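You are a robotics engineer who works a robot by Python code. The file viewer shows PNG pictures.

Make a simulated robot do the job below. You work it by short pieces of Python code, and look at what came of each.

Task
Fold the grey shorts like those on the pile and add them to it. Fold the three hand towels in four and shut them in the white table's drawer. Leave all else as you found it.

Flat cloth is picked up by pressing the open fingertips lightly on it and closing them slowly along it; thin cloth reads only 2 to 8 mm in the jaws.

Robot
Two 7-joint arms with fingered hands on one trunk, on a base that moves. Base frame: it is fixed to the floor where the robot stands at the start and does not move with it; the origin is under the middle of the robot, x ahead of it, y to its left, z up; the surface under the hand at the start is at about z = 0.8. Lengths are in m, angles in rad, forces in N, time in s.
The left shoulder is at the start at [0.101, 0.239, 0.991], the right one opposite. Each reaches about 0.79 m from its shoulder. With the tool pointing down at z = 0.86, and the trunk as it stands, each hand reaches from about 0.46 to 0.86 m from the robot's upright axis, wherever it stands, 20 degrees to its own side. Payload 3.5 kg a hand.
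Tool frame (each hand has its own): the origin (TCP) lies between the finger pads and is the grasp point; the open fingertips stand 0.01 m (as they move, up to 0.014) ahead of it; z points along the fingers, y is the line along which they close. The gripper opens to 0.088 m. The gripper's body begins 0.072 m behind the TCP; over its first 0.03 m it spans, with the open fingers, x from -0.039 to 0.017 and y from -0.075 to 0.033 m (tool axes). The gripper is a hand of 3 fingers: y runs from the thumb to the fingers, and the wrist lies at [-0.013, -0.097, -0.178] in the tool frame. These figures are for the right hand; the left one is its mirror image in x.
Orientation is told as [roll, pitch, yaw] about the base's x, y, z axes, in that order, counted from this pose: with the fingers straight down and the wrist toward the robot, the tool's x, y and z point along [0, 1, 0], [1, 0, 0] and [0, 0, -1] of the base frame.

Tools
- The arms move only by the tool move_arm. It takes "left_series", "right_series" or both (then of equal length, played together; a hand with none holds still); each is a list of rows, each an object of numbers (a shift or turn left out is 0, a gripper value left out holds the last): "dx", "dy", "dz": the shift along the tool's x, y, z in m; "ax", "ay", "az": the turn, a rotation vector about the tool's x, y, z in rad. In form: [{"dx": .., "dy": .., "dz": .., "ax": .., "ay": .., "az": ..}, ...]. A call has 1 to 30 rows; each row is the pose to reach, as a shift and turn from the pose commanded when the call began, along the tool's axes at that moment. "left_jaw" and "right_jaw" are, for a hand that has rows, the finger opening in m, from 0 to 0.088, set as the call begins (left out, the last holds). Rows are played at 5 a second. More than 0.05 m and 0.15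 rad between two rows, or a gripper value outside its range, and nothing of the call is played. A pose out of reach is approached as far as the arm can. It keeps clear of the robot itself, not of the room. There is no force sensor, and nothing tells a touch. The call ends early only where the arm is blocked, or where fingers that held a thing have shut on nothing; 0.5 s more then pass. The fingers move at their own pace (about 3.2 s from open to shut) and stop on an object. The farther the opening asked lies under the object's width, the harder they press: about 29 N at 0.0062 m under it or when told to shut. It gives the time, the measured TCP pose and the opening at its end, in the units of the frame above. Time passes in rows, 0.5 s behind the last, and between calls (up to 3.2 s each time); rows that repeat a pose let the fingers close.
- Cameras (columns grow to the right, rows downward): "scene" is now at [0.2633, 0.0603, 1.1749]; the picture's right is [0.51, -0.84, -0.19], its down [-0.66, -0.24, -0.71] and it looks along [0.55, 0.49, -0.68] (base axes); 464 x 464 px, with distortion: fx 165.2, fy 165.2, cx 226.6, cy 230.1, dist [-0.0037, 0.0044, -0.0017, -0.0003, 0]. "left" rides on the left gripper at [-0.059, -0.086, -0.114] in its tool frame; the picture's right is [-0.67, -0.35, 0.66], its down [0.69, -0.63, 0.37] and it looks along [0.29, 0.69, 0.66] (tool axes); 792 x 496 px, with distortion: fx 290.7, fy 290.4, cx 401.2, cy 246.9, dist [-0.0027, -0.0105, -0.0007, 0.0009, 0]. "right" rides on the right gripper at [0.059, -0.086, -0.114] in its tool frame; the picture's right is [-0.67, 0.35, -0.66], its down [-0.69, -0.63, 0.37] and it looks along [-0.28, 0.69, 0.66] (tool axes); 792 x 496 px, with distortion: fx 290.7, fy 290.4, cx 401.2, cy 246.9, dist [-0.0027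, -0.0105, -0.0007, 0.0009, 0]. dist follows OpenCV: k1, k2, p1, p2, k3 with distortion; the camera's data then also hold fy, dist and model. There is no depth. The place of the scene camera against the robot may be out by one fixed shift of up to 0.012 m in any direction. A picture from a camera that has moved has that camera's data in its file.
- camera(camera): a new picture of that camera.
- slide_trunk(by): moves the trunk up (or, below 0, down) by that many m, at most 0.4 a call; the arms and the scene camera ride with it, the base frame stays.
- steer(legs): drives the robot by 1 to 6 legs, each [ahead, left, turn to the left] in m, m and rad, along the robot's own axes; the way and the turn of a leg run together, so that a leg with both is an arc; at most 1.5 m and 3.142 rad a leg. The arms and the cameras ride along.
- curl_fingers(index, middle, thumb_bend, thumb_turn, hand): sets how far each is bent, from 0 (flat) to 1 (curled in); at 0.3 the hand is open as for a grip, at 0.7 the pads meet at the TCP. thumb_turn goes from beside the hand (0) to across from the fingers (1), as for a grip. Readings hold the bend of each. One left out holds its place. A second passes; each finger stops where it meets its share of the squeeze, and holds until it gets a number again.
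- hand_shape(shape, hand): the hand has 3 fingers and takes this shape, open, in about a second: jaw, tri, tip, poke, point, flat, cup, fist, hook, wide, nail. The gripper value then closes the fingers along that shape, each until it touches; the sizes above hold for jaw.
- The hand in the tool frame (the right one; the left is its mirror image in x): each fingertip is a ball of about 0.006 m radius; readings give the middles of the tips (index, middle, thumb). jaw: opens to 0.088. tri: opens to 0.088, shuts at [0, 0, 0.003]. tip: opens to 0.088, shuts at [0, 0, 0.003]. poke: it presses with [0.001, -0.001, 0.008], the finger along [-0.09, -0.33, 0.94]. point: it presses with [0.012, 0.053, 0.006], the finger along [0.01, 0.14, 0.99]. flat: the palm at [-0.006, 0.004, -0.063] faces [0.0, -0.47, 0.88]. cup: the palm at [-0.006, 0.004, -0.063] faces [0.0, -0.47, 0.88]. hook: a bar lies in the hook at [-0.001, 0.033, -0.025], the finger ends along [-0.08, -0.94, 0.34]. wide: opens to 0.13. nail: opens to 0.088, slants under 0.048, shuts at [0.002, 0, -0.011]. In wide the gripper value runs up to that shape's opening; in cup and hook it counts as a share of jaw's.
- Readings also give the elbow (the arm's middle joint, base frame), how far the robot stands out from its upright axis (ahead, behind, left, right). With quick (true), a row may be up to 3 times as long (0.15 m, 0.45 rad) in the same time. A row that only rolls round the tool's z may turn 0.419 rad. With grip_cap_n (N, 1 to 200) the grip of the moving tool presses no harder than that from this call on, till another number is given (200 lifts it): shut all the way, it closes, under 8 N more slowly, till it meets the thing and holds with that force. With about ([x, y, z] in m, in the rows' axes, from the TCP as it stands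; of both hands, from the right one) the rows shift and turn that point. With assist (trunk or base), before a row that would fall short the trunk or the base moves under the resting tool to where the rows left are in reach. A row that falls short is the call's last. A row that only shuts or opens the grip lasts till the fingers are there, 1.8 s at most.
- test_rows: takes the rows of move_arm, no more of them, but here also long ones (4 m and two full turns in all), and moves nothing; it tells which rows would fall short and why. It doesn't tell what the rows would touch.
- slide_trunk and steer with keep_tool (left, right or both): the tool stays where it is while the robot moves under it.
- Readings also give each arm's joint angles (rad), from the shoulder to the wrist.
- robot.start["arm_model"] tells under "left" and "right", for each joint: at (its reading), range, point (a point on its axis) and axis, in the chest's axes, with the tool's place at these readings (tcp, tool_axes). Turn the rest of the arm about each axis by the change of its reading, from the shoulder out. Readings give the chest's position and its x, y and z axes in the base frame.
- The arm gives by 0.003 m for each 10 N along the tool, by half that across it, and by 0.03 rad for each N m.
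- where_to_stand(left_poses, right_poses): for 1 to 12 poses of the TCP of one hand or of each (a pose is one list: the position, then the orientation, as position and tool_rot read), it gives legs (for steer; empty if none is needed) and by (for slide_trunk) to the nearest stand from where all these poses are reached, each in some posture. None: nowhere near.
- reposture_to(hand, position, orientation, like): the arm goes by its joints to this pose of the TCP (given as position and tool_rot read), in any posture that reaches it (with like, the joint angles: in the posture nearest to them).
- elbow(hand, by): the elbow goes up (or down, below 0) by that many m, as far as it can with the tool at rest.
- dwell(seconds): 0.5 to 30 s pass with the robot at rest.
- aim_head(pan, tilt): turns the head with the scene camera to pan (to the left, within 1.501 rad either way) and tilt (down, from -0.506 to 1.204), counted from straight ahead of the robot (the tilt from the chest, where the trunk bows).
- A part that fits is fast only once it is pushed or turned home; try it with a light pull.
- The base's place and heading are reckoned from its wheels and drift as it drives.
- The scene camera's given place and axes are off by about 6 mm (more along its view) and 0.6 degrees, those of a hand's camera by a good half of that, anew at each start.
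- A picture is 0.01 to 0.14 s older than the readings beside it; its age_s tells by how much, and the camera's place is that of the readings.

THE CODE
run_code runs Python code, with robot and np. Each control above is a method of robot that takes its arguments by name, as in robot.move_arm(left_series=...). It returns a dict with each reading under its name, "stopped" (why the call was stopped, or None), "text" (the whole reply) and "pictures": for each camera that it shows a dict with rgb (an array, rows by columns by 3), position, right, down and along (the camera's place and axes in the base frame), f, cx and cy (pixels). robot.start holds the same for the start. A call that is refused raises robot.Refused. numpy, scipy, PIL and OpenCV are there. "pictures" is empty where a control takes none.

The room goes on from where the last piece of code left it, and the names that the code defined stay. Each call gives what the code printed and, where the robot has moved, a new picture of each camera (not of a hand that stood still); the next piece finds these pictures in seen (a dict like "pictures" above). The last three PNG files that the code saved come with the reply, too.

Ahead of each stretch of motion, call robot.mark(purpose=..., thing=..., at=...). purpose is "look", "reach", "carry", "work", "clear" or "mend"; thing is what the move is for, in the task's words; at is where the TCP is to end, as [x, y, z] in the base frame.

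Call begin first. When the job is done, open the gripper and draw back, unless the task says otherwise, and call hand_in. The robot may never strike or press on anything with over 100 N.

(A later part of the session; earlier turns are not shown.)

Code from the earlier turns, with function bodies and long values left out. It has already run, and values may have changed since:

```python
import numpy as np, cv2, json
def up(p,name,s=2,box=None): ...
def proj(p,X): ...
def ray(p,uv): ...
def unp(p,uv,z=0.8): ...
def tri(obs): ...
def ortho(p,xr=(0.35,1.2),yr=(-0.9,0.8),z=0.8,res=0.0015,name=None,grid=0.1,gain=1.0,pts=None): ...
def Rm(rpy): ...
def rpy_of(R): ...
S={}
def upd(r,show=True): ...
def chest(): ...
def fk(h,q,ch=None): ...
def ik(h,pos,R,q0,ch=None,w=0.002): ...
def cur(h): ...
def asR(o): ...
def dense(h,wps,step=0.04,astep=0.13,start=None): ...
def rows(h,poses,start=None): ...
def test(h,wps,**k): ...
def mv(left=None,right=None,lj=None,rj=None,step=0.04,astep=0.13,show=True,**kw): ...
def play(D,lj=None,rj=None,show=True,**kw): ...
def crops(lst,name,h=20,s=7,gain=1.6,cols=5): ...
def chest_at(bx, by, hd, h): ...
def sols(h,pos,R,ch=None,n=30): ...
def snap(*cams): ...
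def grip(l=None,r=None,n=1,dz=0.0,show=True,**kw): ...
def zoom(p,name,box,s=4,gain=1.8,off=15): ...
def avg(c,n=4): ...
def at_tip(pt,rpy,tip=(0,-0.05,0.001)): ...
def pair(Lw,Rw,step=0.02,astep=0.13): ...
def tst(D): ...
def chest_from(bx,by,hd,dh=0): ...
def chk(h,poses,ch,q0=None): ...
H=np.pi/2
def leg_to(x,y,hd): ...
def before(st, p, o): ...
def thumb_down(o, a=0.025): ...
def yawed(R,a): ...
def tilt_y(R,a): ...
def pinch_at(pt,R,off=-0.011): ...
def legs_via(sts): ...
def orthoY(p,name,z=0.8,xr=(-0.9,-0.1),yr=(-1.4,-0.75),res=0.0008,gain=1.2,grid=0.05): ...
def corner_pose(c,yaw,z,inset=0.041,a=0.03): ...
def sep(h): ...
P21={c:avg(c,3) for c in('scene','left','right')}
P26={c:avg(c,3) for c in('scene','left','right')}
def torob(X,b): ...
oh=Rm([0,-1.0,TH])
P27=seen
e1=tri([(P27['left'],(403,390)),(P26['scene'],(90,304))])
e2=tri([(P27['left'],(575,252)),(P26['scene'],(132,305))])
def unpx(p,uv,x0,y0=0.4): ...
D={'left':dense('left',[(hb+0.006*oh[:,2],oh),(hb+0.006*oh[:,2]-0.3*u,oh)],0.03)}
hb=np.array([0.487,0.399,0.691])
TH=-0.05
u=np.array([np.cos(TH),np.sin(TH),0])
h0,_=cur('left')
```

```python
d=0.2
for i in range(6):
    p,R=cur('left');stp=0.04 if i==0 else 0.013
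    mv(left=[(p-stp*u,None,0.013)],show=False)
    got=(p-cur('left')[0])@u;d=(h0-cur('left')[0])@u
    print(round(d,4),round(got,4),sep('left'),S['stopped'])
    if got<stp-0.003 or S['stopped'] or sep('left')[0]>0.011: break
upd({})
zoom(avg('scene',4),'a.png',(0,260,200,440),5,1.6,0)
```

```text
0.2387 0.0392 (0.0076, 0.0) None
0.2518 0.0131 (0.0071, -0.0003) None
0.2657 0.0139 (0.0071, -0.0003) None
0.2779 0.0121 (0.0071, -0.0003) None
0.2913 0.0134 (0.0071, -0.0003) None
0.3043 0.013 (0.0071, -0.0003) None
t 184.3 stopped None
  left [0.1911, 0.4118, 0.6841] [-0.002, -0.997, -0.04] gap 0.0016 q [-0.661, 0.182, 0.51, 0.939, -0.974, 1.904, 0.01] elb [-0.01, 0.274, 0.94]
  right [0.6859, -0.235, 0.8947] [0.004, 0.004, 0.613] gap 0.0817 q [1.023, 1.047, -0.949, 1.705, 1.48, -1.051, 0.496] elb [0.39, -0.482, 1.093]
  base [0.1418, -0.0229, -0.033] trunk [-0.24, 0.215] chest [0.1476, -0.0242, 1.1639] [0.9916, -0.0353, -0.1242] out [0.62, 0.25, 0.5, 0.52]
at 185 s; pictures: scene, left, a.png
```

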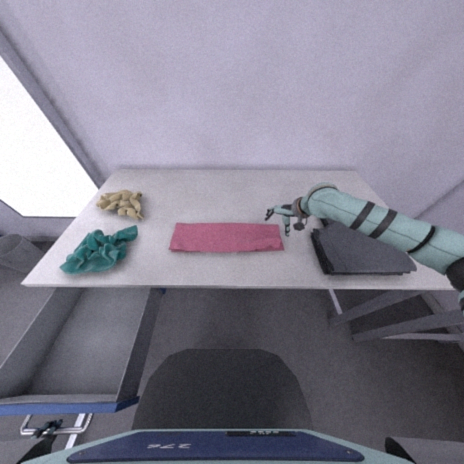

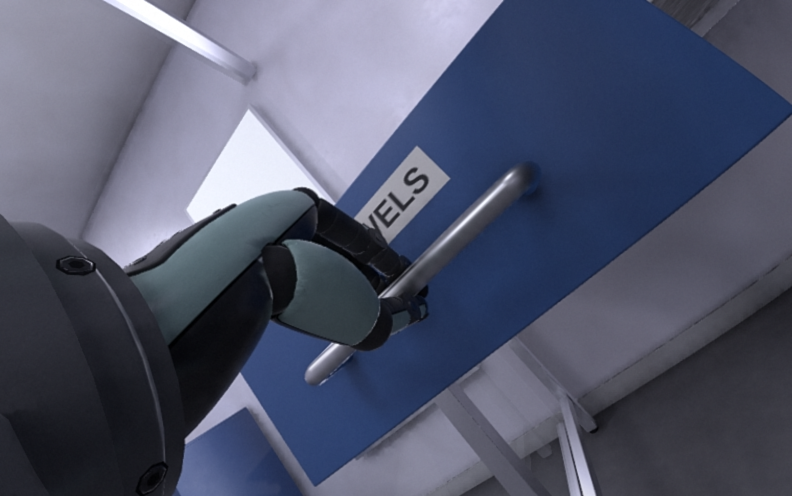

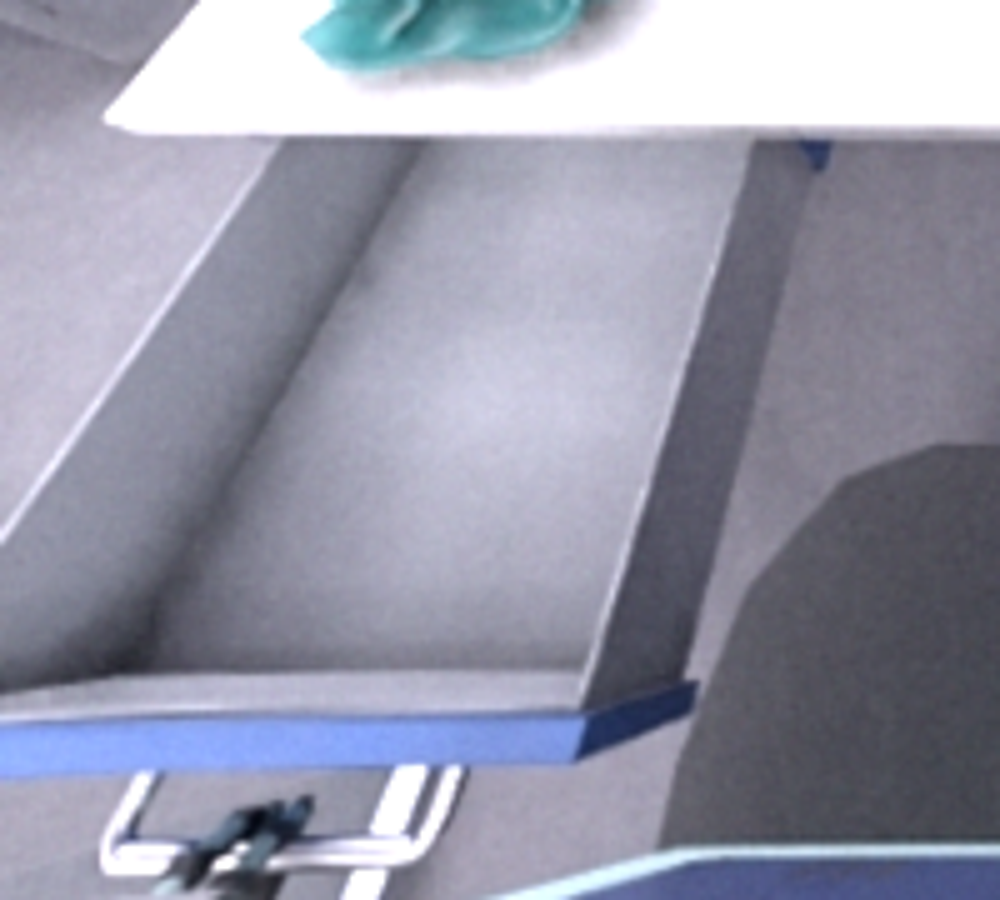

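```python
s=seen['scene']
print('rail',unp(s,[(68,445),(122,300)],0.02).tolist(),unp(P21['right'],[(0,114),(60,119)],0.02).tolist())
print('drawer top',unp(s,[(150.5,288),(116,403),(56,288),(0,368)],0.76).tolist(),'floor',unp(s,[(84,288),(30,393),(116,394)],0.645).tolist())
robot.mark(purpose='clear',thing="white table's drawer",at=[0.16,0.43,0.86])
grip(l=0.036,n=6,show=False)
p,R=cur('left')
W=[(p-0.045*oh[:,2],oh,0.023),([0.17,0.44,0.80],[0,-0.8,-0.1]),([0.30,0.42,0.90],[0,-0.45,-0.2])]
D={'left':dense('left',W,0.04),'right':dense('right',[([0.62,-0.33,0.96],[0,0,0.4])],0.04)}
t=robot.test_rows(left_series=rows('left',dense('left',W+[([0.55,0.2,0.93],[0,0,-0.8]),([0.71,-0.05,0.89],[0,0,-H-0.04])],0.15,0.45)));print(t['text'])
if tst({'left':D['left']}): play(D,lj=0.07)
```

```text
rail [[0.0251, 0.7718, 0.02], [0.7183, 0.7671, 0.02]] [[0.3334, 0.7262, 0.02], [0.4782, 0.7271, 0.02]]
drawer top [[0.5184, 0.2374, 0.76], [0.2301, 0.2479, 0.76], [0.5305, 0.5767, 0.76], [0.313, 0.5864, 0.76]] floor [[0.5731, 0.575, 0.645], [0.2532, 0.5682, 0.645], [0.2379, 0.3094, 0.645]]
every row is in reach
left fingertips at the last pose, as now bent (base frame): [[0.704, -0.073, 0.89], [0.719, -0.074, 0.89], [0.711, -0.024, 0.891]]
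t 190.2 stopped None
  left [0.2991, 0.4217, 0.8998] [-0.009, -0.456, -0.195] gap 0.0681 q [-1.087, 0.349, 0.792, 2.269, -1.337, 0.92, 1.672] elb [-0.091, 0.302, 1.064]
  right [0.6197, -0.3305, 0.9601] [-0.002, 0.002, 0.403] gap 0.0817 q [0.937, 1.489, -0.866, 2.019, 1.567, -1.011, 0.696] elb [0.303, -0.546, 1.17]
  base [0.1418, -0.0229, -0.033] trunk [-0.24, 0.215] chest [0.1463, -0.0245, 1.1628] [0.9917, -0.0352, -0.124] out [0.56, 0.31, 0.55, 0.58]
at 190 s; pictures: scene, right, left
```

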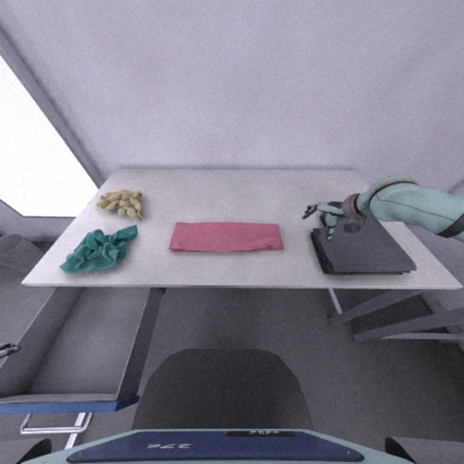

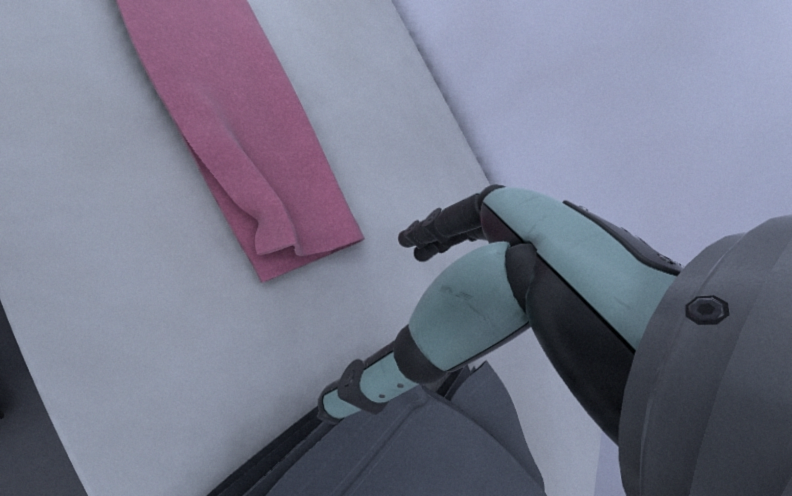

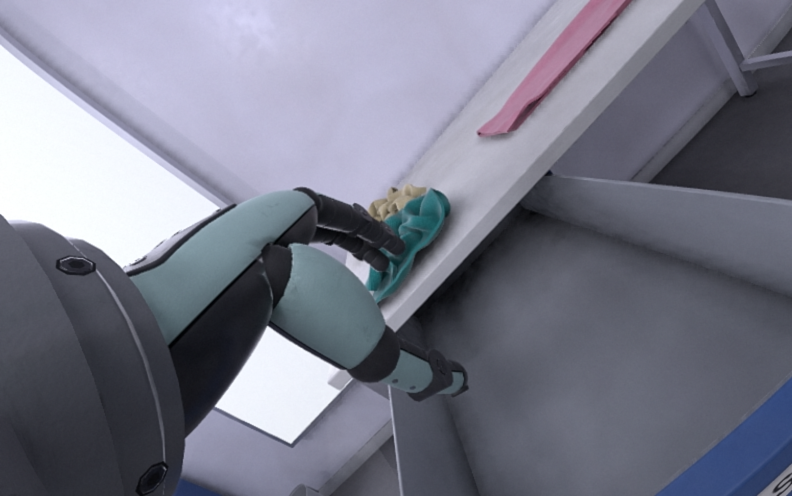

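```python
def jpath(h,q1,n=9):
    q0=np.array(S[h+'_joint angles'])
    for t in np.linspace(0,1,n):
        p,R,pts=fk(h,q0+(q1-q0)*t);print('  ',p.round(2),'z',R[:,2].round(1),'elb',pts[3].round(2),'wr',pts[5].round(2))
tp=np.array([0.71,-0.05,0.91]);oT=thumb_down([0,0,-H-0.04],0.05)
q,e,a=ik('left',tp,oT,np.array([1.05,0.85,-0.9,1.4,2.0,-1.25,-0.45]));print(q.round(2),e,a);jpath('left',q)
# alternative: straight rows from here
qq=chk('left',[([0.42,0.32,0.93],[0,-0.2,-0.5]),([0.55,0.2,0.93],[0,0,-0.8]),([0.63,0.08,0.92],[0,0,-1.2]),(tp,oT),([0.71,-0.05,0.81],oT),([0.7,-0.03,1.05],oT),([0.55,0.3,1.05],oT),([0.385,0.5,1.0],oT),([0.385,0.5,0.87],oT),([0.385,0.32,0.68],tilt_y(oT,0.5))],chest())
print('natural');qq=chk('left',[([0.71,-0.05,0.81],oT),([0.7,-0.03,1.05],oT),([0.55,0.3,1.05],oT),([0.385,0.5,1.0],oT),([0.385,0.5,0.87],oT),([0.385,0.32,0.68],tilt_y(oT,0.5))],chest(),q)
```

```text
[ 1.31  0.43 -0.92  0.98  2.1  -1.39 -0.57] 2.6393926349049483e-05 6.745311822075296e-05
   [0.3  0.42 0.9 ] z [ 0.4 -0.1 -0.9] elb [-0.09  0.3   1.06] wr [0.14 0.47 1.02]
   [0.4  0.42 0.89] z [ 0.8 -0.1 -0.6] elb [-0.04  0.32  0.98] wr [0.21 0.46 0.93]
   [0.51 0.41 0.87] z [ 0.9 -0.1 -0.5] elb [0.04 0.33 0.92] wr [0.31 0.42 0.87]
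   [0.61 0.35 0.83] z [ 0.8 -0.2 -0.6] elb [0.13 0.33 0.89] wr [0.41 0.36 0.85]
   [0.7  0.24 0.8 ] z [ 0.6 -0.3 -0.7] elb [0.23 0.32 0.88] wr [0.51 0.29 0.86]
   [0.74 0.12 0.79] z [ 0.4 -0.4 -0.8] elb [0.32 0.31 0.9 ] wr [0.59 0.22 0.89]
   [0.74 0.02 0.81] z [ 0.1 -0.4 -0.9] elb [0.4  0.29 0.94] wr [0.65 0.15 0.94]
   [ 0.72 -0.04  0.85] z [-0.  -0.2 -1. ] elb [0.46 0.26 1.  ] wr [0.69 0.09 1.  ]
   [ 0.71 -0.05  0.91] z [-0. -0. -1.] elb [0.5  0.23 1.08] wr [0.73 0.06 1.08]
  left [0.42 0.32 0.93] err 0.004 0.01 marg 0.05 [-1.1   1.29  0.7   2.46 -1.87  0.47  2.89] elb [0.06 0.49 1.18]
  left [0.55 0.2  0.93] err 0.000 0.00 marg 0.13 [ 0.38  1.21 -0.28  2.25 -2.29  1.33  2.87] elb [0.29 0.48 1.06]
  left [0.63 0.08 0.92] err 0.000 0.00 marg 0.56 [ 0.87  0.84 -0.63  1.81 -2.24  1.44  2.45] elb [0.42 0.38 1.03]
  left [ 0.71 -0.05  0.91] err 0.000 0.00 marg 0.77 [ 1.25  0.37 -0.74  0.98 -2.06  1.51  1.74] elb [0.49 0.22 1.06]
  left [ 0.71 -0.05  0.81] err 0.000 0.00 marg 0.64 [ 1.17  0.23 -0.74  0.71 -2.03  1.37  1.55] elb [0.48 0.19 1.03]
  left [ 0.7  -0.03  1.05] err 0.000 0.00 marg 0.84 [ 1.42  0.52 -0.7   1.15 -2.02  1.73  1.85] elb [0.51 0.25 1.13]
  left [0.55 0.3  1.05] err 0.000 0.00 marg 0.75 [ 0.57  1.32 -0.04  1.76 -1.76  2.05  1.44] elb [0.32 0.49 1.11]
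  left [0.385 0.5   1.   ] err 0.000 0.00 marg 0.45 [-0.53  1.33  0.8   1.6  -1.91  2.41  0.55] elb [0.13 0.51 1.13]
  left [0.385 0.5   0.87 ] err 0.000 0.00 marg 0.66 [-0.37  1.15  0.49  1.53 -2.03  2.21  0.51] elb [0.14 0.49 1.06]
  left [0.385 0.32  0.68 ] err 0.000 0.00 marg 0.05 [-0.22  0.76 -0.19  1.98 -2.81  1.66  1.39] elb [0.14 0.42 0.94]
natural
  left [ 0.71 -0.05  0.81] err 0.000 0.00 marg 0.68 [ 1.21  0.28 -0.92  0.72  2.04 -1.28 -0.85] elb [0.48 0.2  1.04]
  left [ 0.7  -0.03  1.05] err 0.000 0.00 marg 0.54 [ 1.52  0.61 -0.94  1.15  2.32 -1.55 -0.33] elb [0.51 0.26 1.16]
  left [0.55 0.3  1.05] err 0.000 0.00 marg 0.05 [ 0.67  1.57 -0.35  1.77  2.81 -1.74 -0.64] elb [0.3  0.5  1.18]
  left [0.385 0.5   1.   ] err 0.024 0.11 marg 0.05 [-0.72  1.35  0.84  1.73  2.81 -2.05 -1.01] elb [0.11 0.51 1.15]
  left [0.385 0.5   0.87 ] err 0.000 0.00 marg 0.19 [-0.41  1.21  0.45  1.52  2.68 -2.1  -1.16] elb [0.14 0.5  1.08]
  left [0.385 0.32  0.68 ] err 0.000 0.00 marg 0.53 [-0.24  0.6  -0.07  1.98  1.32 -1.82 -0.8 ] elb [0.12 0.38 0.92]
at 190 s; pictures: none, as the robot has not moved
```

```python
oT=thumb_down([0,0,-H-0.035],0.045)
robot.mark(purpose='reach',thing='pink hand towel',at=[0.708,-0.052,0.81])
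W=[([0.42,0.32,0.94],[0,-0.2,-0.55]),([0.55,0.19,0.94],[0,0,-0.9]),([0.65,0.04,0.92],[0,0,-1.3]),([0.706,-0.052,0.875],oT)]
D={'left':dense('left',W,0.04)}
if tst(D):
    play(D,lj=0.07)
    P28={c:avg(c,3) for c in('scene','left','right')}
    for c,n in zip(P28,'abc'): ortho(P28[c],xr=(0.55,0.85),yr=(-0.35,0.3),z=0.808,res=0.0008,name=n+'.png',gain=1.1,grid=0.05)
```

```text
t 195.0 stopped None
  left [0.7062, -0.0545, 0.8715] [-0.005, -0.04, -1.606] gap 0.0681 q [1.222, 0.374, -0.848, 0.984, -1.967, 1.391, 1.778] elb [0.492, 0.226, 1.053]
  right [0.6203, -0.3315, 0.9596] [0.0, 0.003, 0.403] gap 0.0817 q [0.934, 1.496, -0.864, 2.03, 1.562, -1.007, 0.702] elb [0.301, -0.547, 1.172]
  base [0.1418, -0.0229, -0.033] trunk [-0.24, 0.215] chest [0.1494, -0.0261, 1.1634] [0.9914, -0.0351, -0.1261] out [0.63, 0.25, 0.34, 0.59]
  OFF left [ 0.0002 -0.0025 -0.0035] 0.007
at 196 s; pictures: scene, left, a.png, b.png, c.png
```

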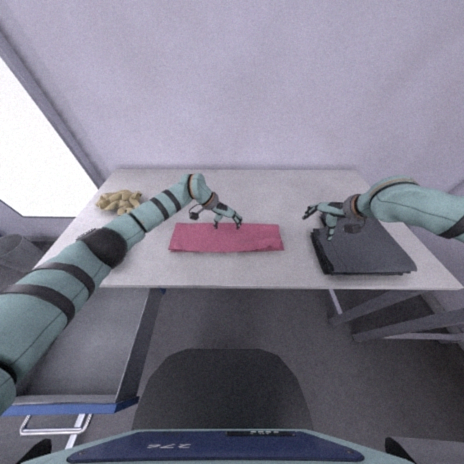

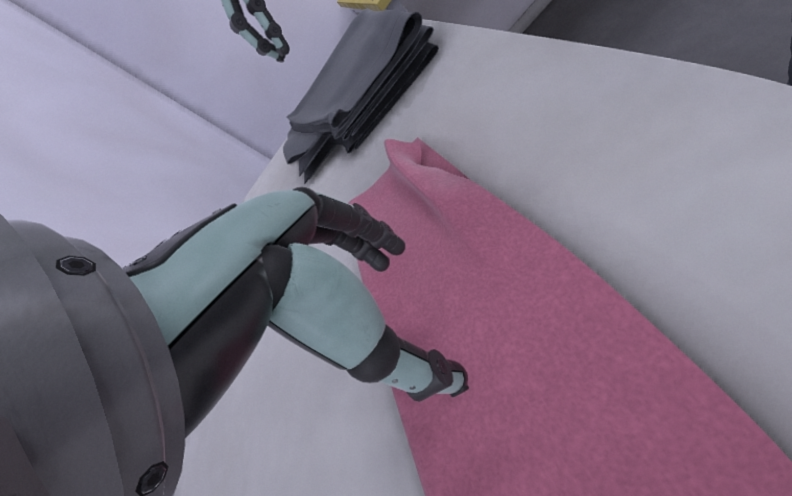

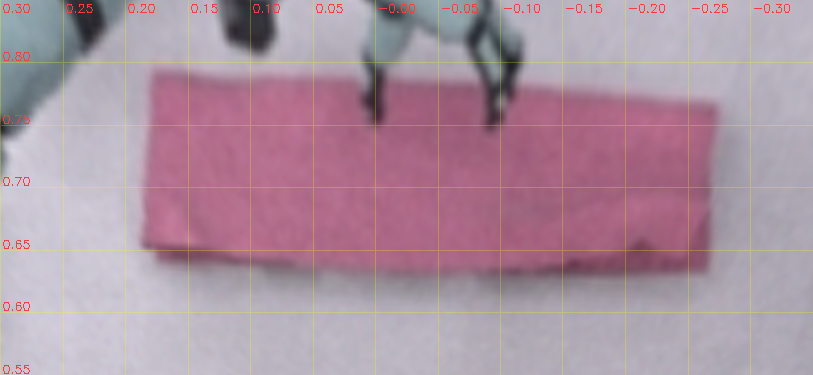

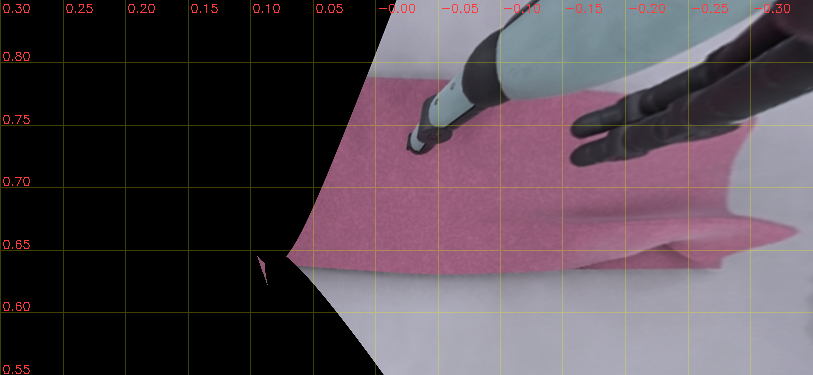

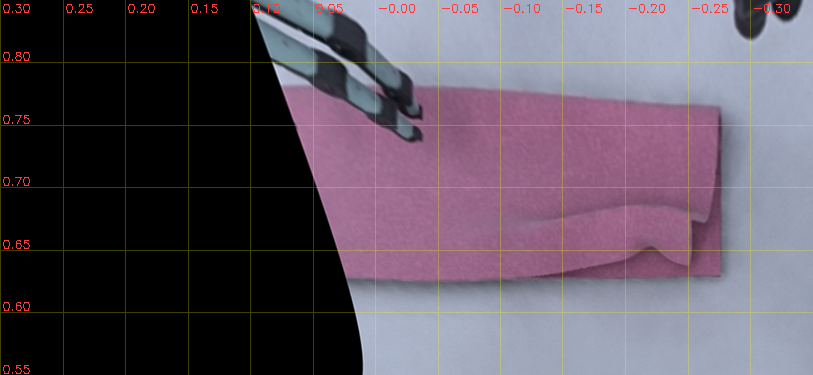

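```python
mv(left=[([0.704,-0.052,0.828],oT,0.022),([0.704,-0.052,0.810],oT,0.006)])
grip(l=0,n=13,dz=0.002);print(sep('left'))
if sep('left')[0]>0.007:
    robot.mark(purpose='carry',thing='pink hand towel',at=[0.68,-0.03,1.05])
    mv(left=[([0.704,-0.052,0.835],None,0.012),([0.70,-0.045,0.95],None,0.025),([0.67,-0.02,1.06],None,0.025)]);print(sep('left'))
    zoom(avg('scene',3),'a.png',(140,130,320,300),5,1.2,0)
```

```text
t 199.0 stopped None
  left [0.7035, -0.0521, 0.8146] [0.003, -0.04, -1.607] gap 0.0676 q [1.162, 0.305, -0.859, 0.852, -1.946, 1.306, 1.674] elb [0.482, 0.212, 1.031]
  right [0.6193, -0.3312, 0.9601] [-0.002, 0.002, 0.403] gap 0.0817 q [0.934, 1.492, -0.866, 2.025, 1.562, -1.009, 0.7] elb [0.302, -0.546, 1.171]
  base [0.1418, -0.0229, -0.033] trunk [-0.24, 0.215] chest [0.147, -0.0257, 1.1637] [0.9917, -0.035, -0.1239] out [0.62, 0.25, 0.32, 0.58]
  OFF left [-0.0005 -0.0001  0.0046] 0.006
t 205.2 stopped None
  left [0.7039, -0.0513, 0.8141] [0.003, -0.042, -1.607] gap 0.0 q [1.162, 0.305, -0.859, 0.848, -1.944, 1.306, 1.669] elb [0.482, 0.212, 1.031]
  right [0.6194, -0.331, 0.9604] [-0.002, 0.002, 0.403] gap 0.0817 q [0.935, 1.492, -0.866, 2.025, 1.564, -1.009, 0.698] elb [0.302, -0.546, 1.171]
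  base [0.1418, -0.0229, -0.033] trunk [-0.24, 0.215] chest [0.147, -0.0253, 1.1635] [0.9917, -0.0351, -0.1239] out [0.62, 0.25, 0.32, 0.58]
(0.0158, -0.0115)
t 208.5 stopped None
  left [0.6699, -0.0189, 1.0546] [0.002, -0.047, -1.607] gap 0.0 q [1.391, 0.653, -0.757, 1.4, -1.92, 1.649, 2.028] elb [0.504, 0.29, 1.132]
  right [0.6202, -0.3311, 0.96] [-0.002, 0.002, 0.403] gap 0.0817 q [0.934, 1.497, -0.864, 2.03, 1.564, -1.007, 0.702] elb [0.301, -0.547, 1.172]
  base [0.1418, -0.0229, -0.033] trunk [-0.24, 0.215] chest [0.1494, -0.0255, 1.163] [0.9914, -0.0351, -0.1264] out [0.6, 0.25, 0.4, 0.59]
  OFF left [-0.0001  0.0011 -0.0054] 0.005
(0.0158, -0.0115)
at 209 s; pictures: scene, left, a.png
```

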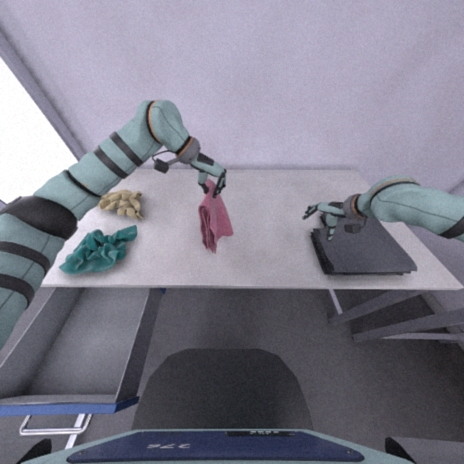

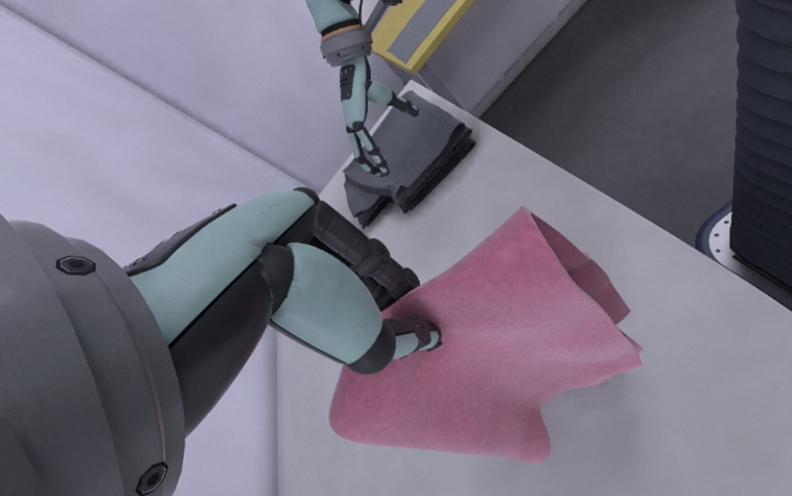

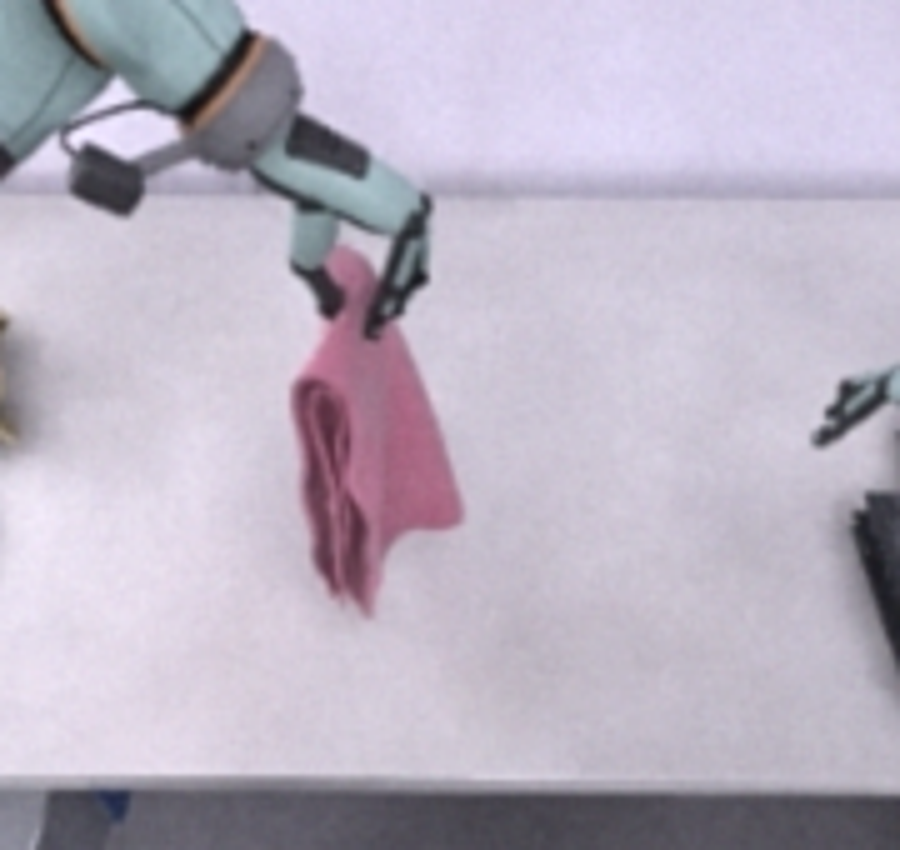

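```python
P29={c:avg(c,2) for c in('scene','left','right')}
print(tri([(P29['left'],(641,366)),(P29['scene'],(209,251))]),tri([(P29['left'],(628,314)),(P29['scene'],(214,253))]),tri([(P29['left'],(524,207)),(P29['scene'],(201,206))]))
up(P29['right'],'a.png',2,(0,0,400,300))
print('yaw +90')
oP=Rm([0,0,H+TH])
chk('left',[([0.6,0.08,1.06],[0,0,-0.8]),([0.5,0.15,1.06],[0,0,0]),([0.42,0.2,1.0],[0,0,0.8]),([0.39,0.22,0.9],oP),([0.39,0.3,0.85],oP),([0.39,0.42,0.78],oP),([0.39,0.5,0.69],oP),([0.39,0.5,0.69],tilt_y(oP,-0.3))],chest())
print('yaw -90')
chk('left',[([0.55,0.3,1.05],oT),([0.39,0.45,1.0],oT),([0.39,0.53,0.87],oT),([0.39,0.47,0.83],oT),([0.39,0.31,0.69],oT),([0.39,0.31,0.69],tilt_y(oT,0.3))],chest())
for W in([([0.55,0.3,1.05],oT),([0.39,0.45,1.0],oT),([0.39,0.53,0.87],oT),([0.39,0.47,0.83],oT),([0.39,0.31,0.69],tilt_y(oT,0.3))],
         [([0.6,0.08,1.06],[0,0,-0.8]),([0.5,0.15,1.06],[0,0,0]),([0.42,0.25,1.0],[0,0,0.8]),([0.39,0.28,0.9],oP),([0.39,0.42,0.78],oP),([0.39,0.5,0.69],tilt_y(oP,-0.3))]):
    test('left',W)
```

```text
(array([0.6166, 0.0235, 0.8396]), [0.0018, 0.0018]) (array([ 5.918e-01, -8.000e-04,  8.687e-01]), [0.0027, 0.0027]) (array([0.5999, 0.0165, 1.0802]), [0.0065, 0.0065])
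yaw +90
  left [0.6  0.08 1.06] err 0.000 0.00 marg 0.05 [ 1.06  0.9  -0.46  2.11 -2.5   1.87  2.95] elb [0.45 0.38 1.09]
  left [0.5  0.15 1.06] err 0.073 0.25 marg 0.05 [ 0.68  1.06  0.17  2.46 -2.81  2.6   2.95] elb [0.36 0.45 1.06]
  left [0.42 0.2  1.  ] err 0.170 0.50 marg 0.05 [-0.08  1.18  0.94  2.46 -2.81  2.81  2.95] elb [0.19 0.5  1.07]
  left [0.39 0.22 0.9 ] err 0.198 0.71 marg 0.05 [-0.61 -0.35  0.83  2.46 -2.81  1.41  2.95] elb [0.02 0.12 0.92]
  left [0.39 0.3  0.85] err 0.147 0.63 marg 0.05 [-0.57 -0.35  0.95  2.46 -2.81  1.4   2.95] elb [0.03 0.13 0.92]
  left [0.39 0.42 0.78] err 0.100 0.55 marg 0.05 [-0.37 -0.35  1.05  2.17 -2.81  1.06  2.95] elb [0.07 0.13 0.89]
  left [0.39 0.5  0.69] err 0.035 0.24 marg 0.05 [ 1.15 -0.16  2.52  1.75 -2.81  0.41  1.74] elb [0.43 0.13 0.97]
  left [0.39 0.5  0.69] err 0.071 0.48 marg 0.05 [ 1.08 -0.17  2.52  1.67 -2.81  0.47  1.78] elb [0.42 0.13 0.96]
yaw -90
  left [0.55 0.3  1.05] err 0.000 0.00 marg 0.74 [ 0.56  1.43 -0.12  1.78 -1.6   1.9   1.46] elb [0.31 0.49 1.14]
  left [0.39 0.45 1.  ] err 0.000 0.00 marg 0.57 [-0.51  1.27  0.82  1.81 -1.84  2.29  0.8 ] elb [0.13 0.5  1.11]
  left [0.39 0.53 0.87] err 0.000 0.00 marg 0.70 [-0.35  1.25  0.41  1.38 -1.94  2.17  0.41] elb [0.15 0.5  1.08]
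  left [0.39 0.47 0.83] err 0.000 0.00 marg 0.80 [-0.35  1.08  0.39  1.59 -2.01  2.06  0.62] elb [0.14 0.48 1.04]
  left [0.39 0.31 0.69] err 0.000 0.00 marg 0.53 [-0.24  0.65  0.09  1.75 -2.33  1.77  0.9 ] elb [0.13 0.4  0.93]
  left [0.39 0.31 0.69] err 0.000 0.00 marg 0.19 [-0.25  0.65 -0.01  1.94 -2.67  1.75  1.16] elb [0.12 0.4  0.93]
every row is in reach
left fingertips at the last pose, as now bent (base frame): [[0.385, 0.315, 0.69], [0.399, 0.314, 0.689], [0.392, 0.331, 0.693]]
left hand would fall short: row 3, 4, 5, 6, 7, 8, 9, 10, 11 (row 3: joint 5, 7 at its end (1 is at the shoulder); short by 0.02 m and 0.14 rad; another posture of the arm reaches the last pose; with assist the robot looks for a place from which the rows are in reach)
left fingertips at the last pose, as now bent (base frame): [[0.395, 0.496, 0.69], [0.381, 0.498, 0.689], [0.388, 0.481, 0.694]]
at 213 s; pictures: scene, a.png
```

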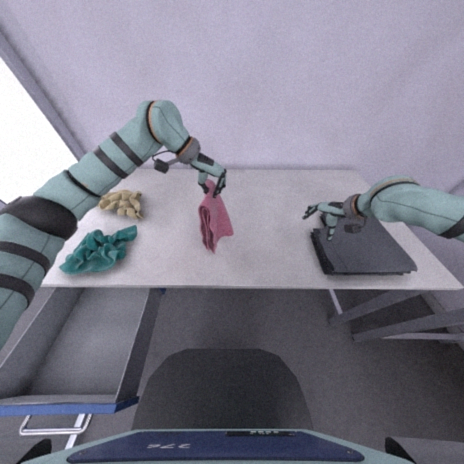

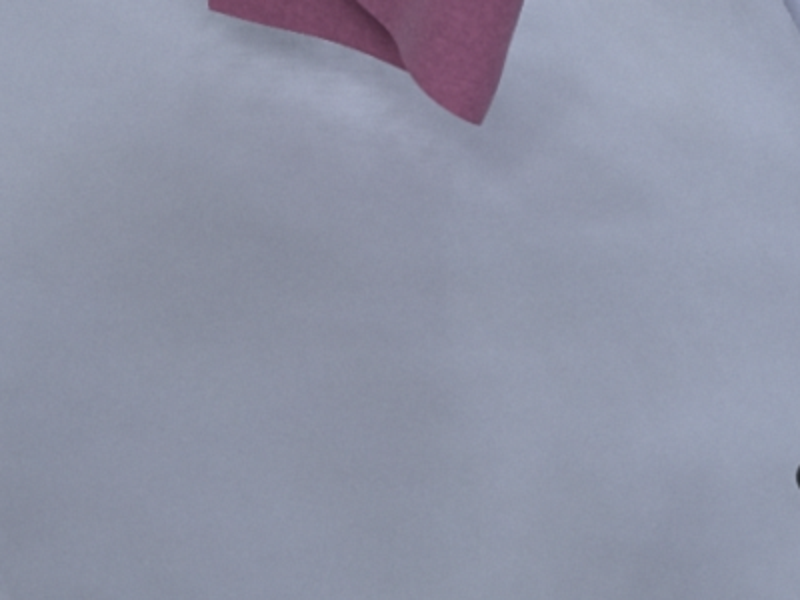

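```python
oT=thumb_down([0,0,-H+TH],0.03)
robot.mark(purpose='carry',thing='pink hand towel',at=[0.39,0.515,0.885])
W=[([0.53,0.16,1.06],oT,0.035),([0.43,0.33,1.04],oT,0.035),([0.39,0.45,0.99],oT,0.03),([0.39,0.49,0.93],oT,0.022),([0.39,0.515,0.885],oT,0.015)]
D={'left':dense('left',W)}
if tst(D):
    play(D);print(sep('left'))
    P30={c:avg(c,3) for c in('scene','left')};zoom(P30['scene'],'a.png',(0,260,200,440),5,1.4,0)
```

```text
t 218.8 stopped None
  left [0.3898, 0.5159, 0.8849] [0.0, -0.031, -1.62] gap 0.0 q [-0.506, 1.347, 0.431, 1.494, -1.712, 1.99, 0.538] elb [0.144, 0.511, 1.118]
  right [0.6203, -0.3295, 0.9603] [-0.002, 0.003, 0.403] gap 0.0817 q [0.937, 1.492, -0.864, 2.025, 1.567, -1.011, 0.698] elb [0.303, -0.546, 1.17]
  base [0.1418, -0.0229, -0.033] trunk [-0.24, 0.215] chest [0.1478, -0.0234, 1.1623] [0.9915, -0.0353, -0.1256] out [0.56, 0.25, 0.71, 0.58]
(0.0158, -0.0115)
at 219 s; pictures: scene, left, a.png
```

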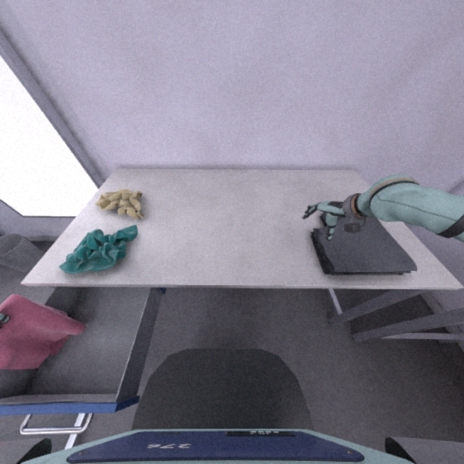

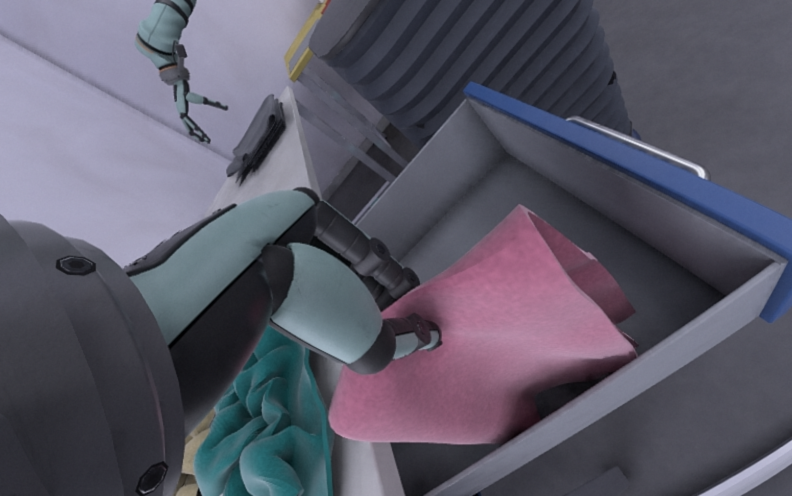

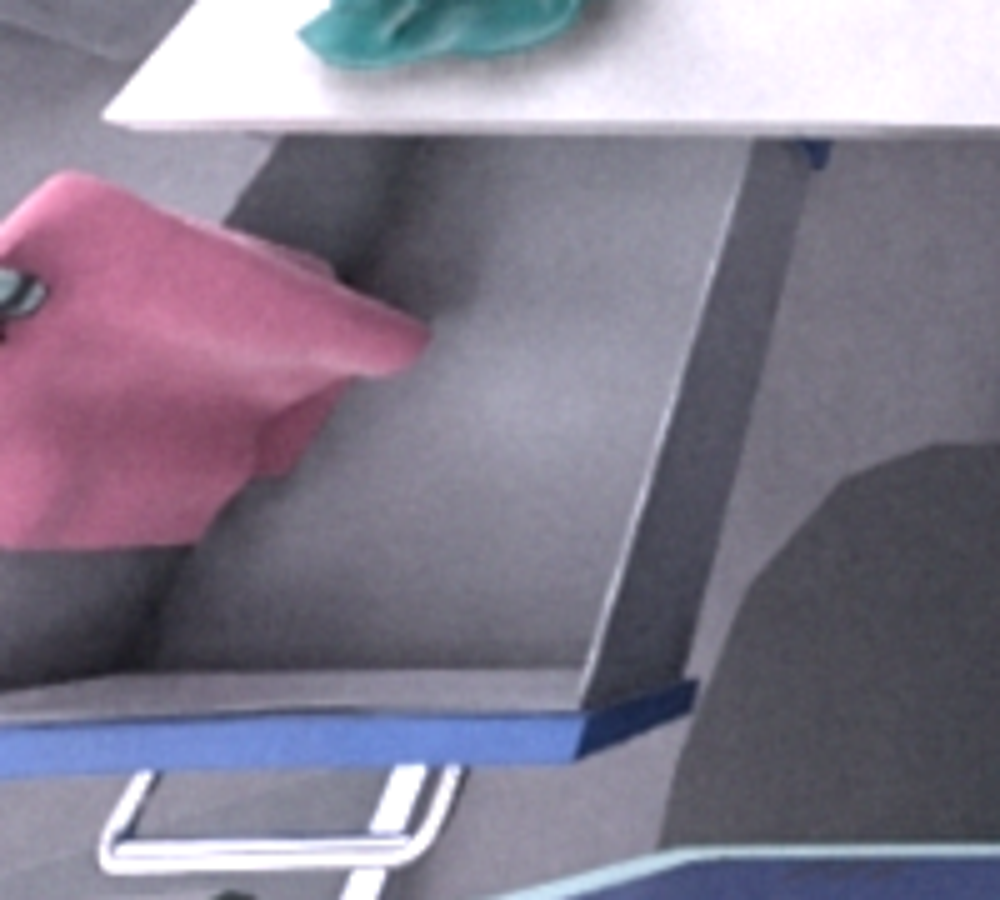

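```python
l=P30['left'];s=P30['scene']
c,e=tri([(l,(467,98)),(s,(116.5,402.5))]);print('top right front',c,e)
for z in(0.635,0.645,0.655,0.665):print(z,unp(l,[(506,155)],z).tolist(),unp(s,[(30,393),(84,288)],z).tolist())
print(unp(l,[(783,263),(425,496)],c[2]).tolist())
print('lead corner',unp(s,[(86,328)],0.68),unp(s,[(58,354)],0.67))
```

```text
top right front [0.2326 0.2427 0.768 ] [0.0014, 0.0014]
0.635 [[0.2355, 0.2342, 0.635]] [[0.2521, 0.5756, 0.635], [0.5754, 0.5822, 0.635]]
0.645 [[0.2382, 0.2446, 0.645]] [[0.2526, 0.5671, 0.645], [0.5714, 0.5736, 0.645]]
0.655 [[0.241, 0.255, 0.655]] [[0.2531, 0.5587, 0.655], [0.5674, 0.5651, 0.655]]
0.665 [[0.2438, 0.2653, 0.665]] [[0.2536, 0.5503, 0.665], [0.5634, 0.5566, 0.665]]
[[0.2487, 0.5795, 0.768], [0.5177, 0.5663, 0.768]]
lead corner [[0.412  0.4634 0.68  ]] [[0.342  0.5235 0.67  ]]
at 219 s; pictures: none, as the robot has not moved
```

```python
W=[pinch_at([0.39,0.545,0.875],tilt_y(oT,0.55))+(0.012,)]
chk('left',[w[:2] for w in W]+[pinch_at([0.385,0.31,0.68],tilt_y(oT,0.3))],chest())
D={'left':dense('left',W)}
if tst(D):
    play(D);print(sep('left'))
    P31={c:avg(c,3) for c in('scene','left')};zoom(P31['scene'],'a.png',(0,260,200,440),5,1.4,0)
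```

```text
left [0.389 0.535 0.87 ] err 0.000 0.00 marg 0.57 [-0.58  1.31  0.5   1.85 -2.18  1.77  0.98] elb [0.12 0.51 1.12]
  left [0.384 0.299 0.677] err 0.000 0.00 marg 0.24 [-0.24  0.72 -0.13  1.94 -2.62  1.62  1.28] elb [0.13 0.41 0.94]
t 222.6 stopped None
  left [0.3904, 0.5347, 0.8702] [-0.028, 0.52, -1.627] gap 0.0 q [-0.627, 1.33, 0.511, 1.862, -2.133, 1.716, 1.012] elb [0.124, 0.508, 1.127]
  right [0.6202, -0.3298, 0.9603] [-0.002, 0.003, 0.403] gap 0.0817 q [0.937, 1.491, -0.866, 2.023, 1.566, -1.011, 0.698] elb [0.303, -0.546, 1.17]
  base [0.1418, -0.0229, -0.033] trunk [-0.24, 0.215] chest [0.1474, -0.0238, 1.1631] [0.9916, -0.0352, -0.1246] out [0.56, 0.25, 0.62, 0.58]
(0.0164, -0.0123)
at 223 s; pictures: scene, left, a.png
```

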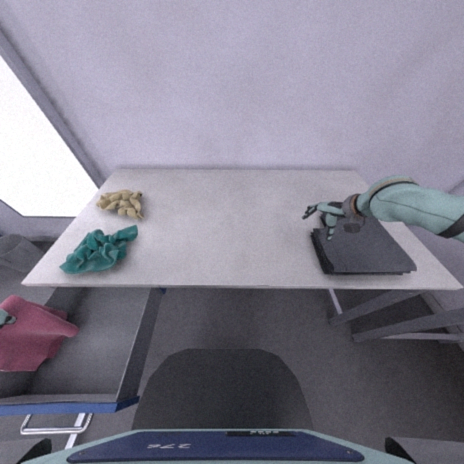

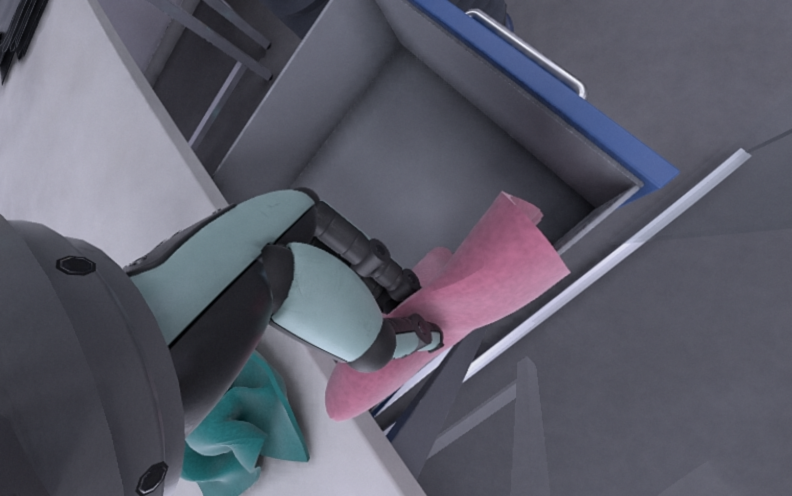

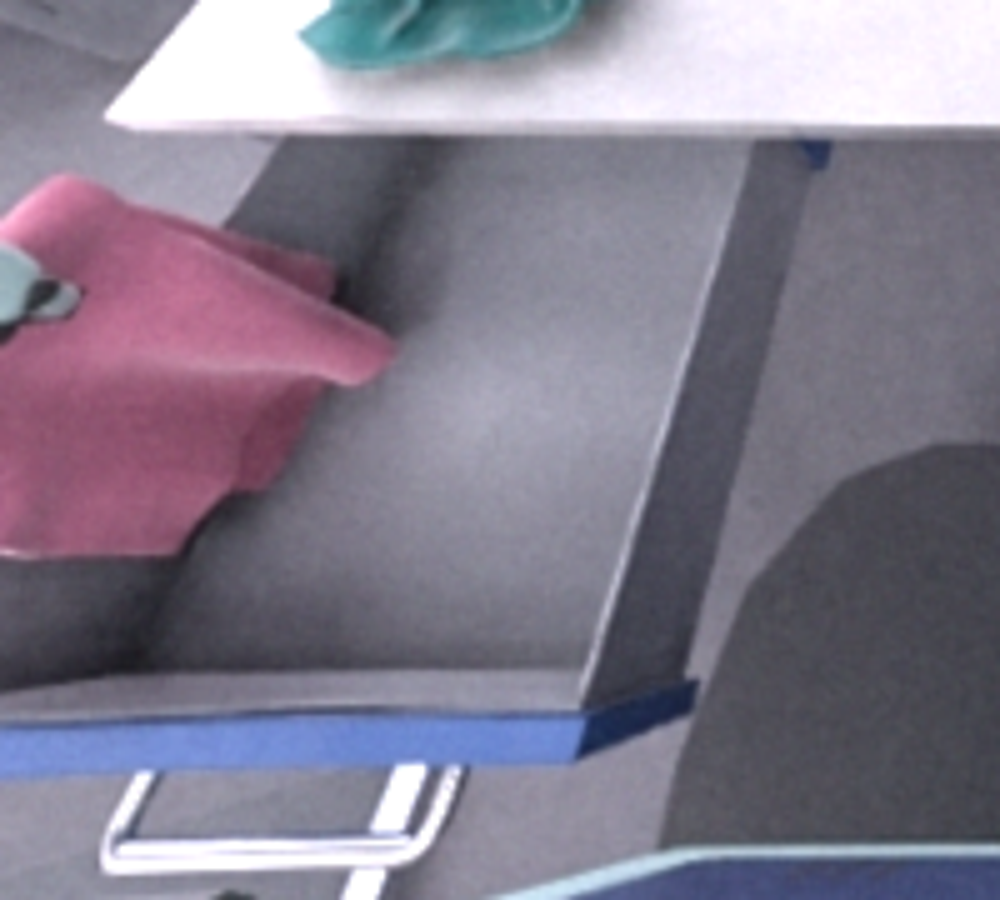

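```python
robot.mark(purpose='carry',thing='pink hand towel',at=[0.38,0.304,0.68])
def laypath(pts,step=0.016,off=-0.011,base=None):
    base=oT if base is None else base
    return [pinch_at([0.39+0.05*(y-0.54),y,z],tilt_y(base,t),off)+(step,) for y,z,t in pts]
W=laypath([(0.532,0.85,0.55),(0.47,0.828,0.5),(0.40,0.778,0.42),(0.35,0.725,0.35),(0.316,0.682,0.3)])
D={'left':dense('left',W)};print(len(D['left']))
if tst(D):
    play(D);print(sep('left'))
    P31={c:avg(c,3) for c in('scene','left')};zoom(P31['scene'],'a.png',(0,260,200,440),5,1.4,0)
```

```text
22
t 228.7 stopped None
  left [0.3775, 0.3062, 0.6787] [-0.023, 0.267, -1.623] gap 0.0 q [-0.246, 0.86, -0.216, 1.955, -2.477, 1.466, 1.396] elb [0.137, 0.441, 0.967]
  right [0.6202, -0.3303, 0.9601] [-0.002, 0.003, 0.403] gap 0.0817 q [0.935, 1.491, -0.866, 2.023, 1.566, -1.011, 0.696] elb [0.303, -0.546, 1.17]
  base [0.1418, -0.0229, -0.033] trunk [-0.24, 0.215] chest [0.1474, -0.0243, 1.1631] [0.9916, -0.0352, -0.1246] out [0.56, 0.25, 0.54, 0.58]
(0.0159, -0.0116)
at 229 s; pictures: scene, left, a.png
```

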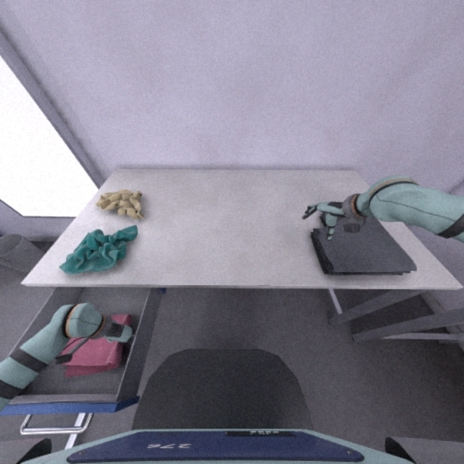

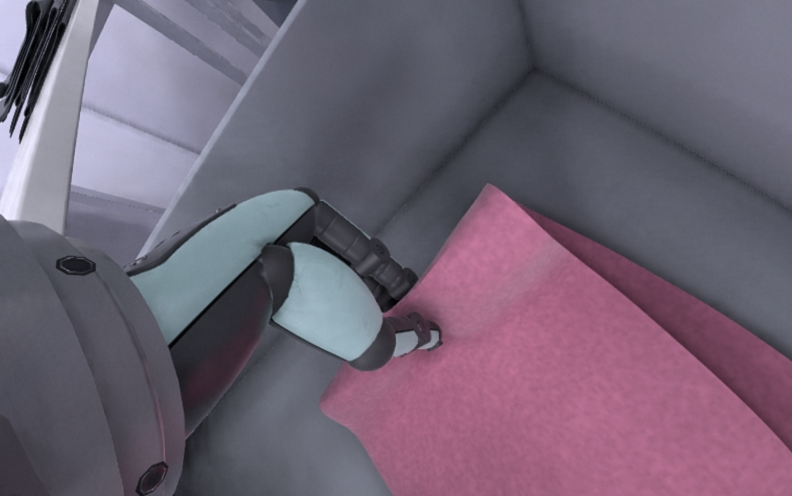

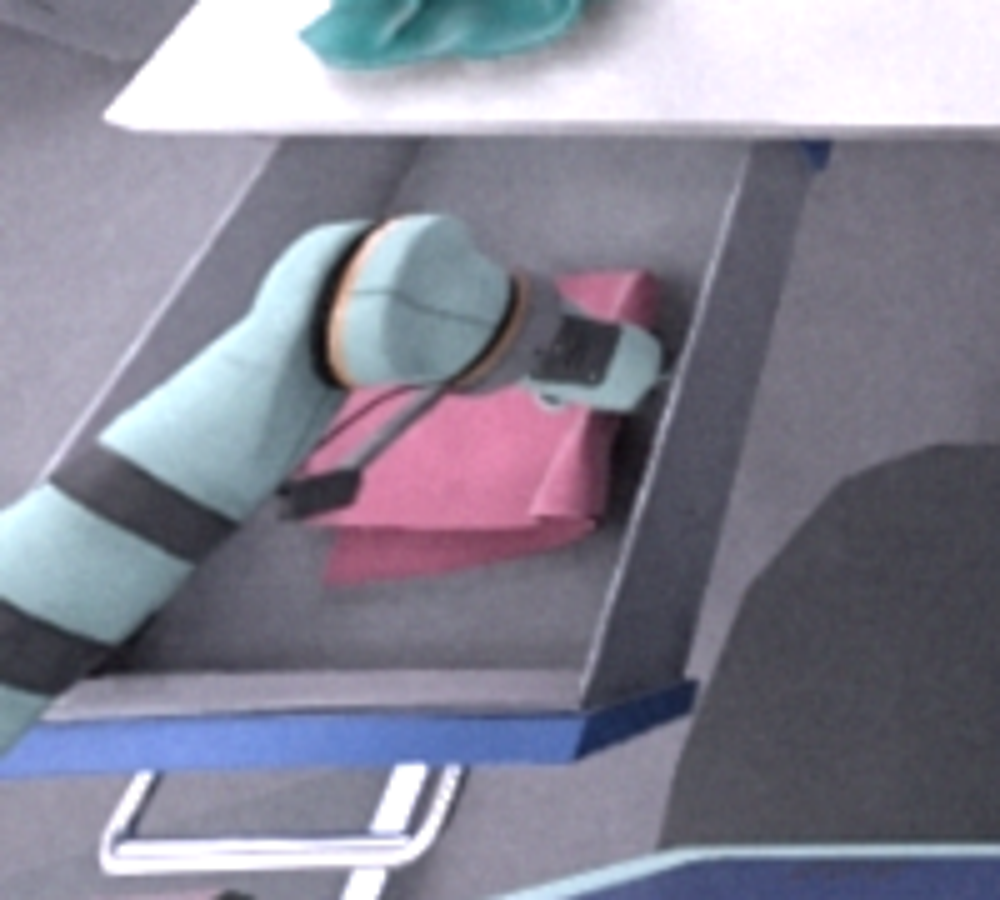

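```python
ortho(P31['scene'],xr=(0.22,0.55),yr=(0.2,0.62),z=0.652,res=0.0006,name='a.png',gain=1.3,grid=0.05)
ortho(P31['left'],xr=(0.22,0.55),yr=(0.2,0.62),z=0.652,res=0.0006,name='b.png',gain=1.3,grid=0.05)
```

```text
at 229 s; pictures: a.png, b.png
```

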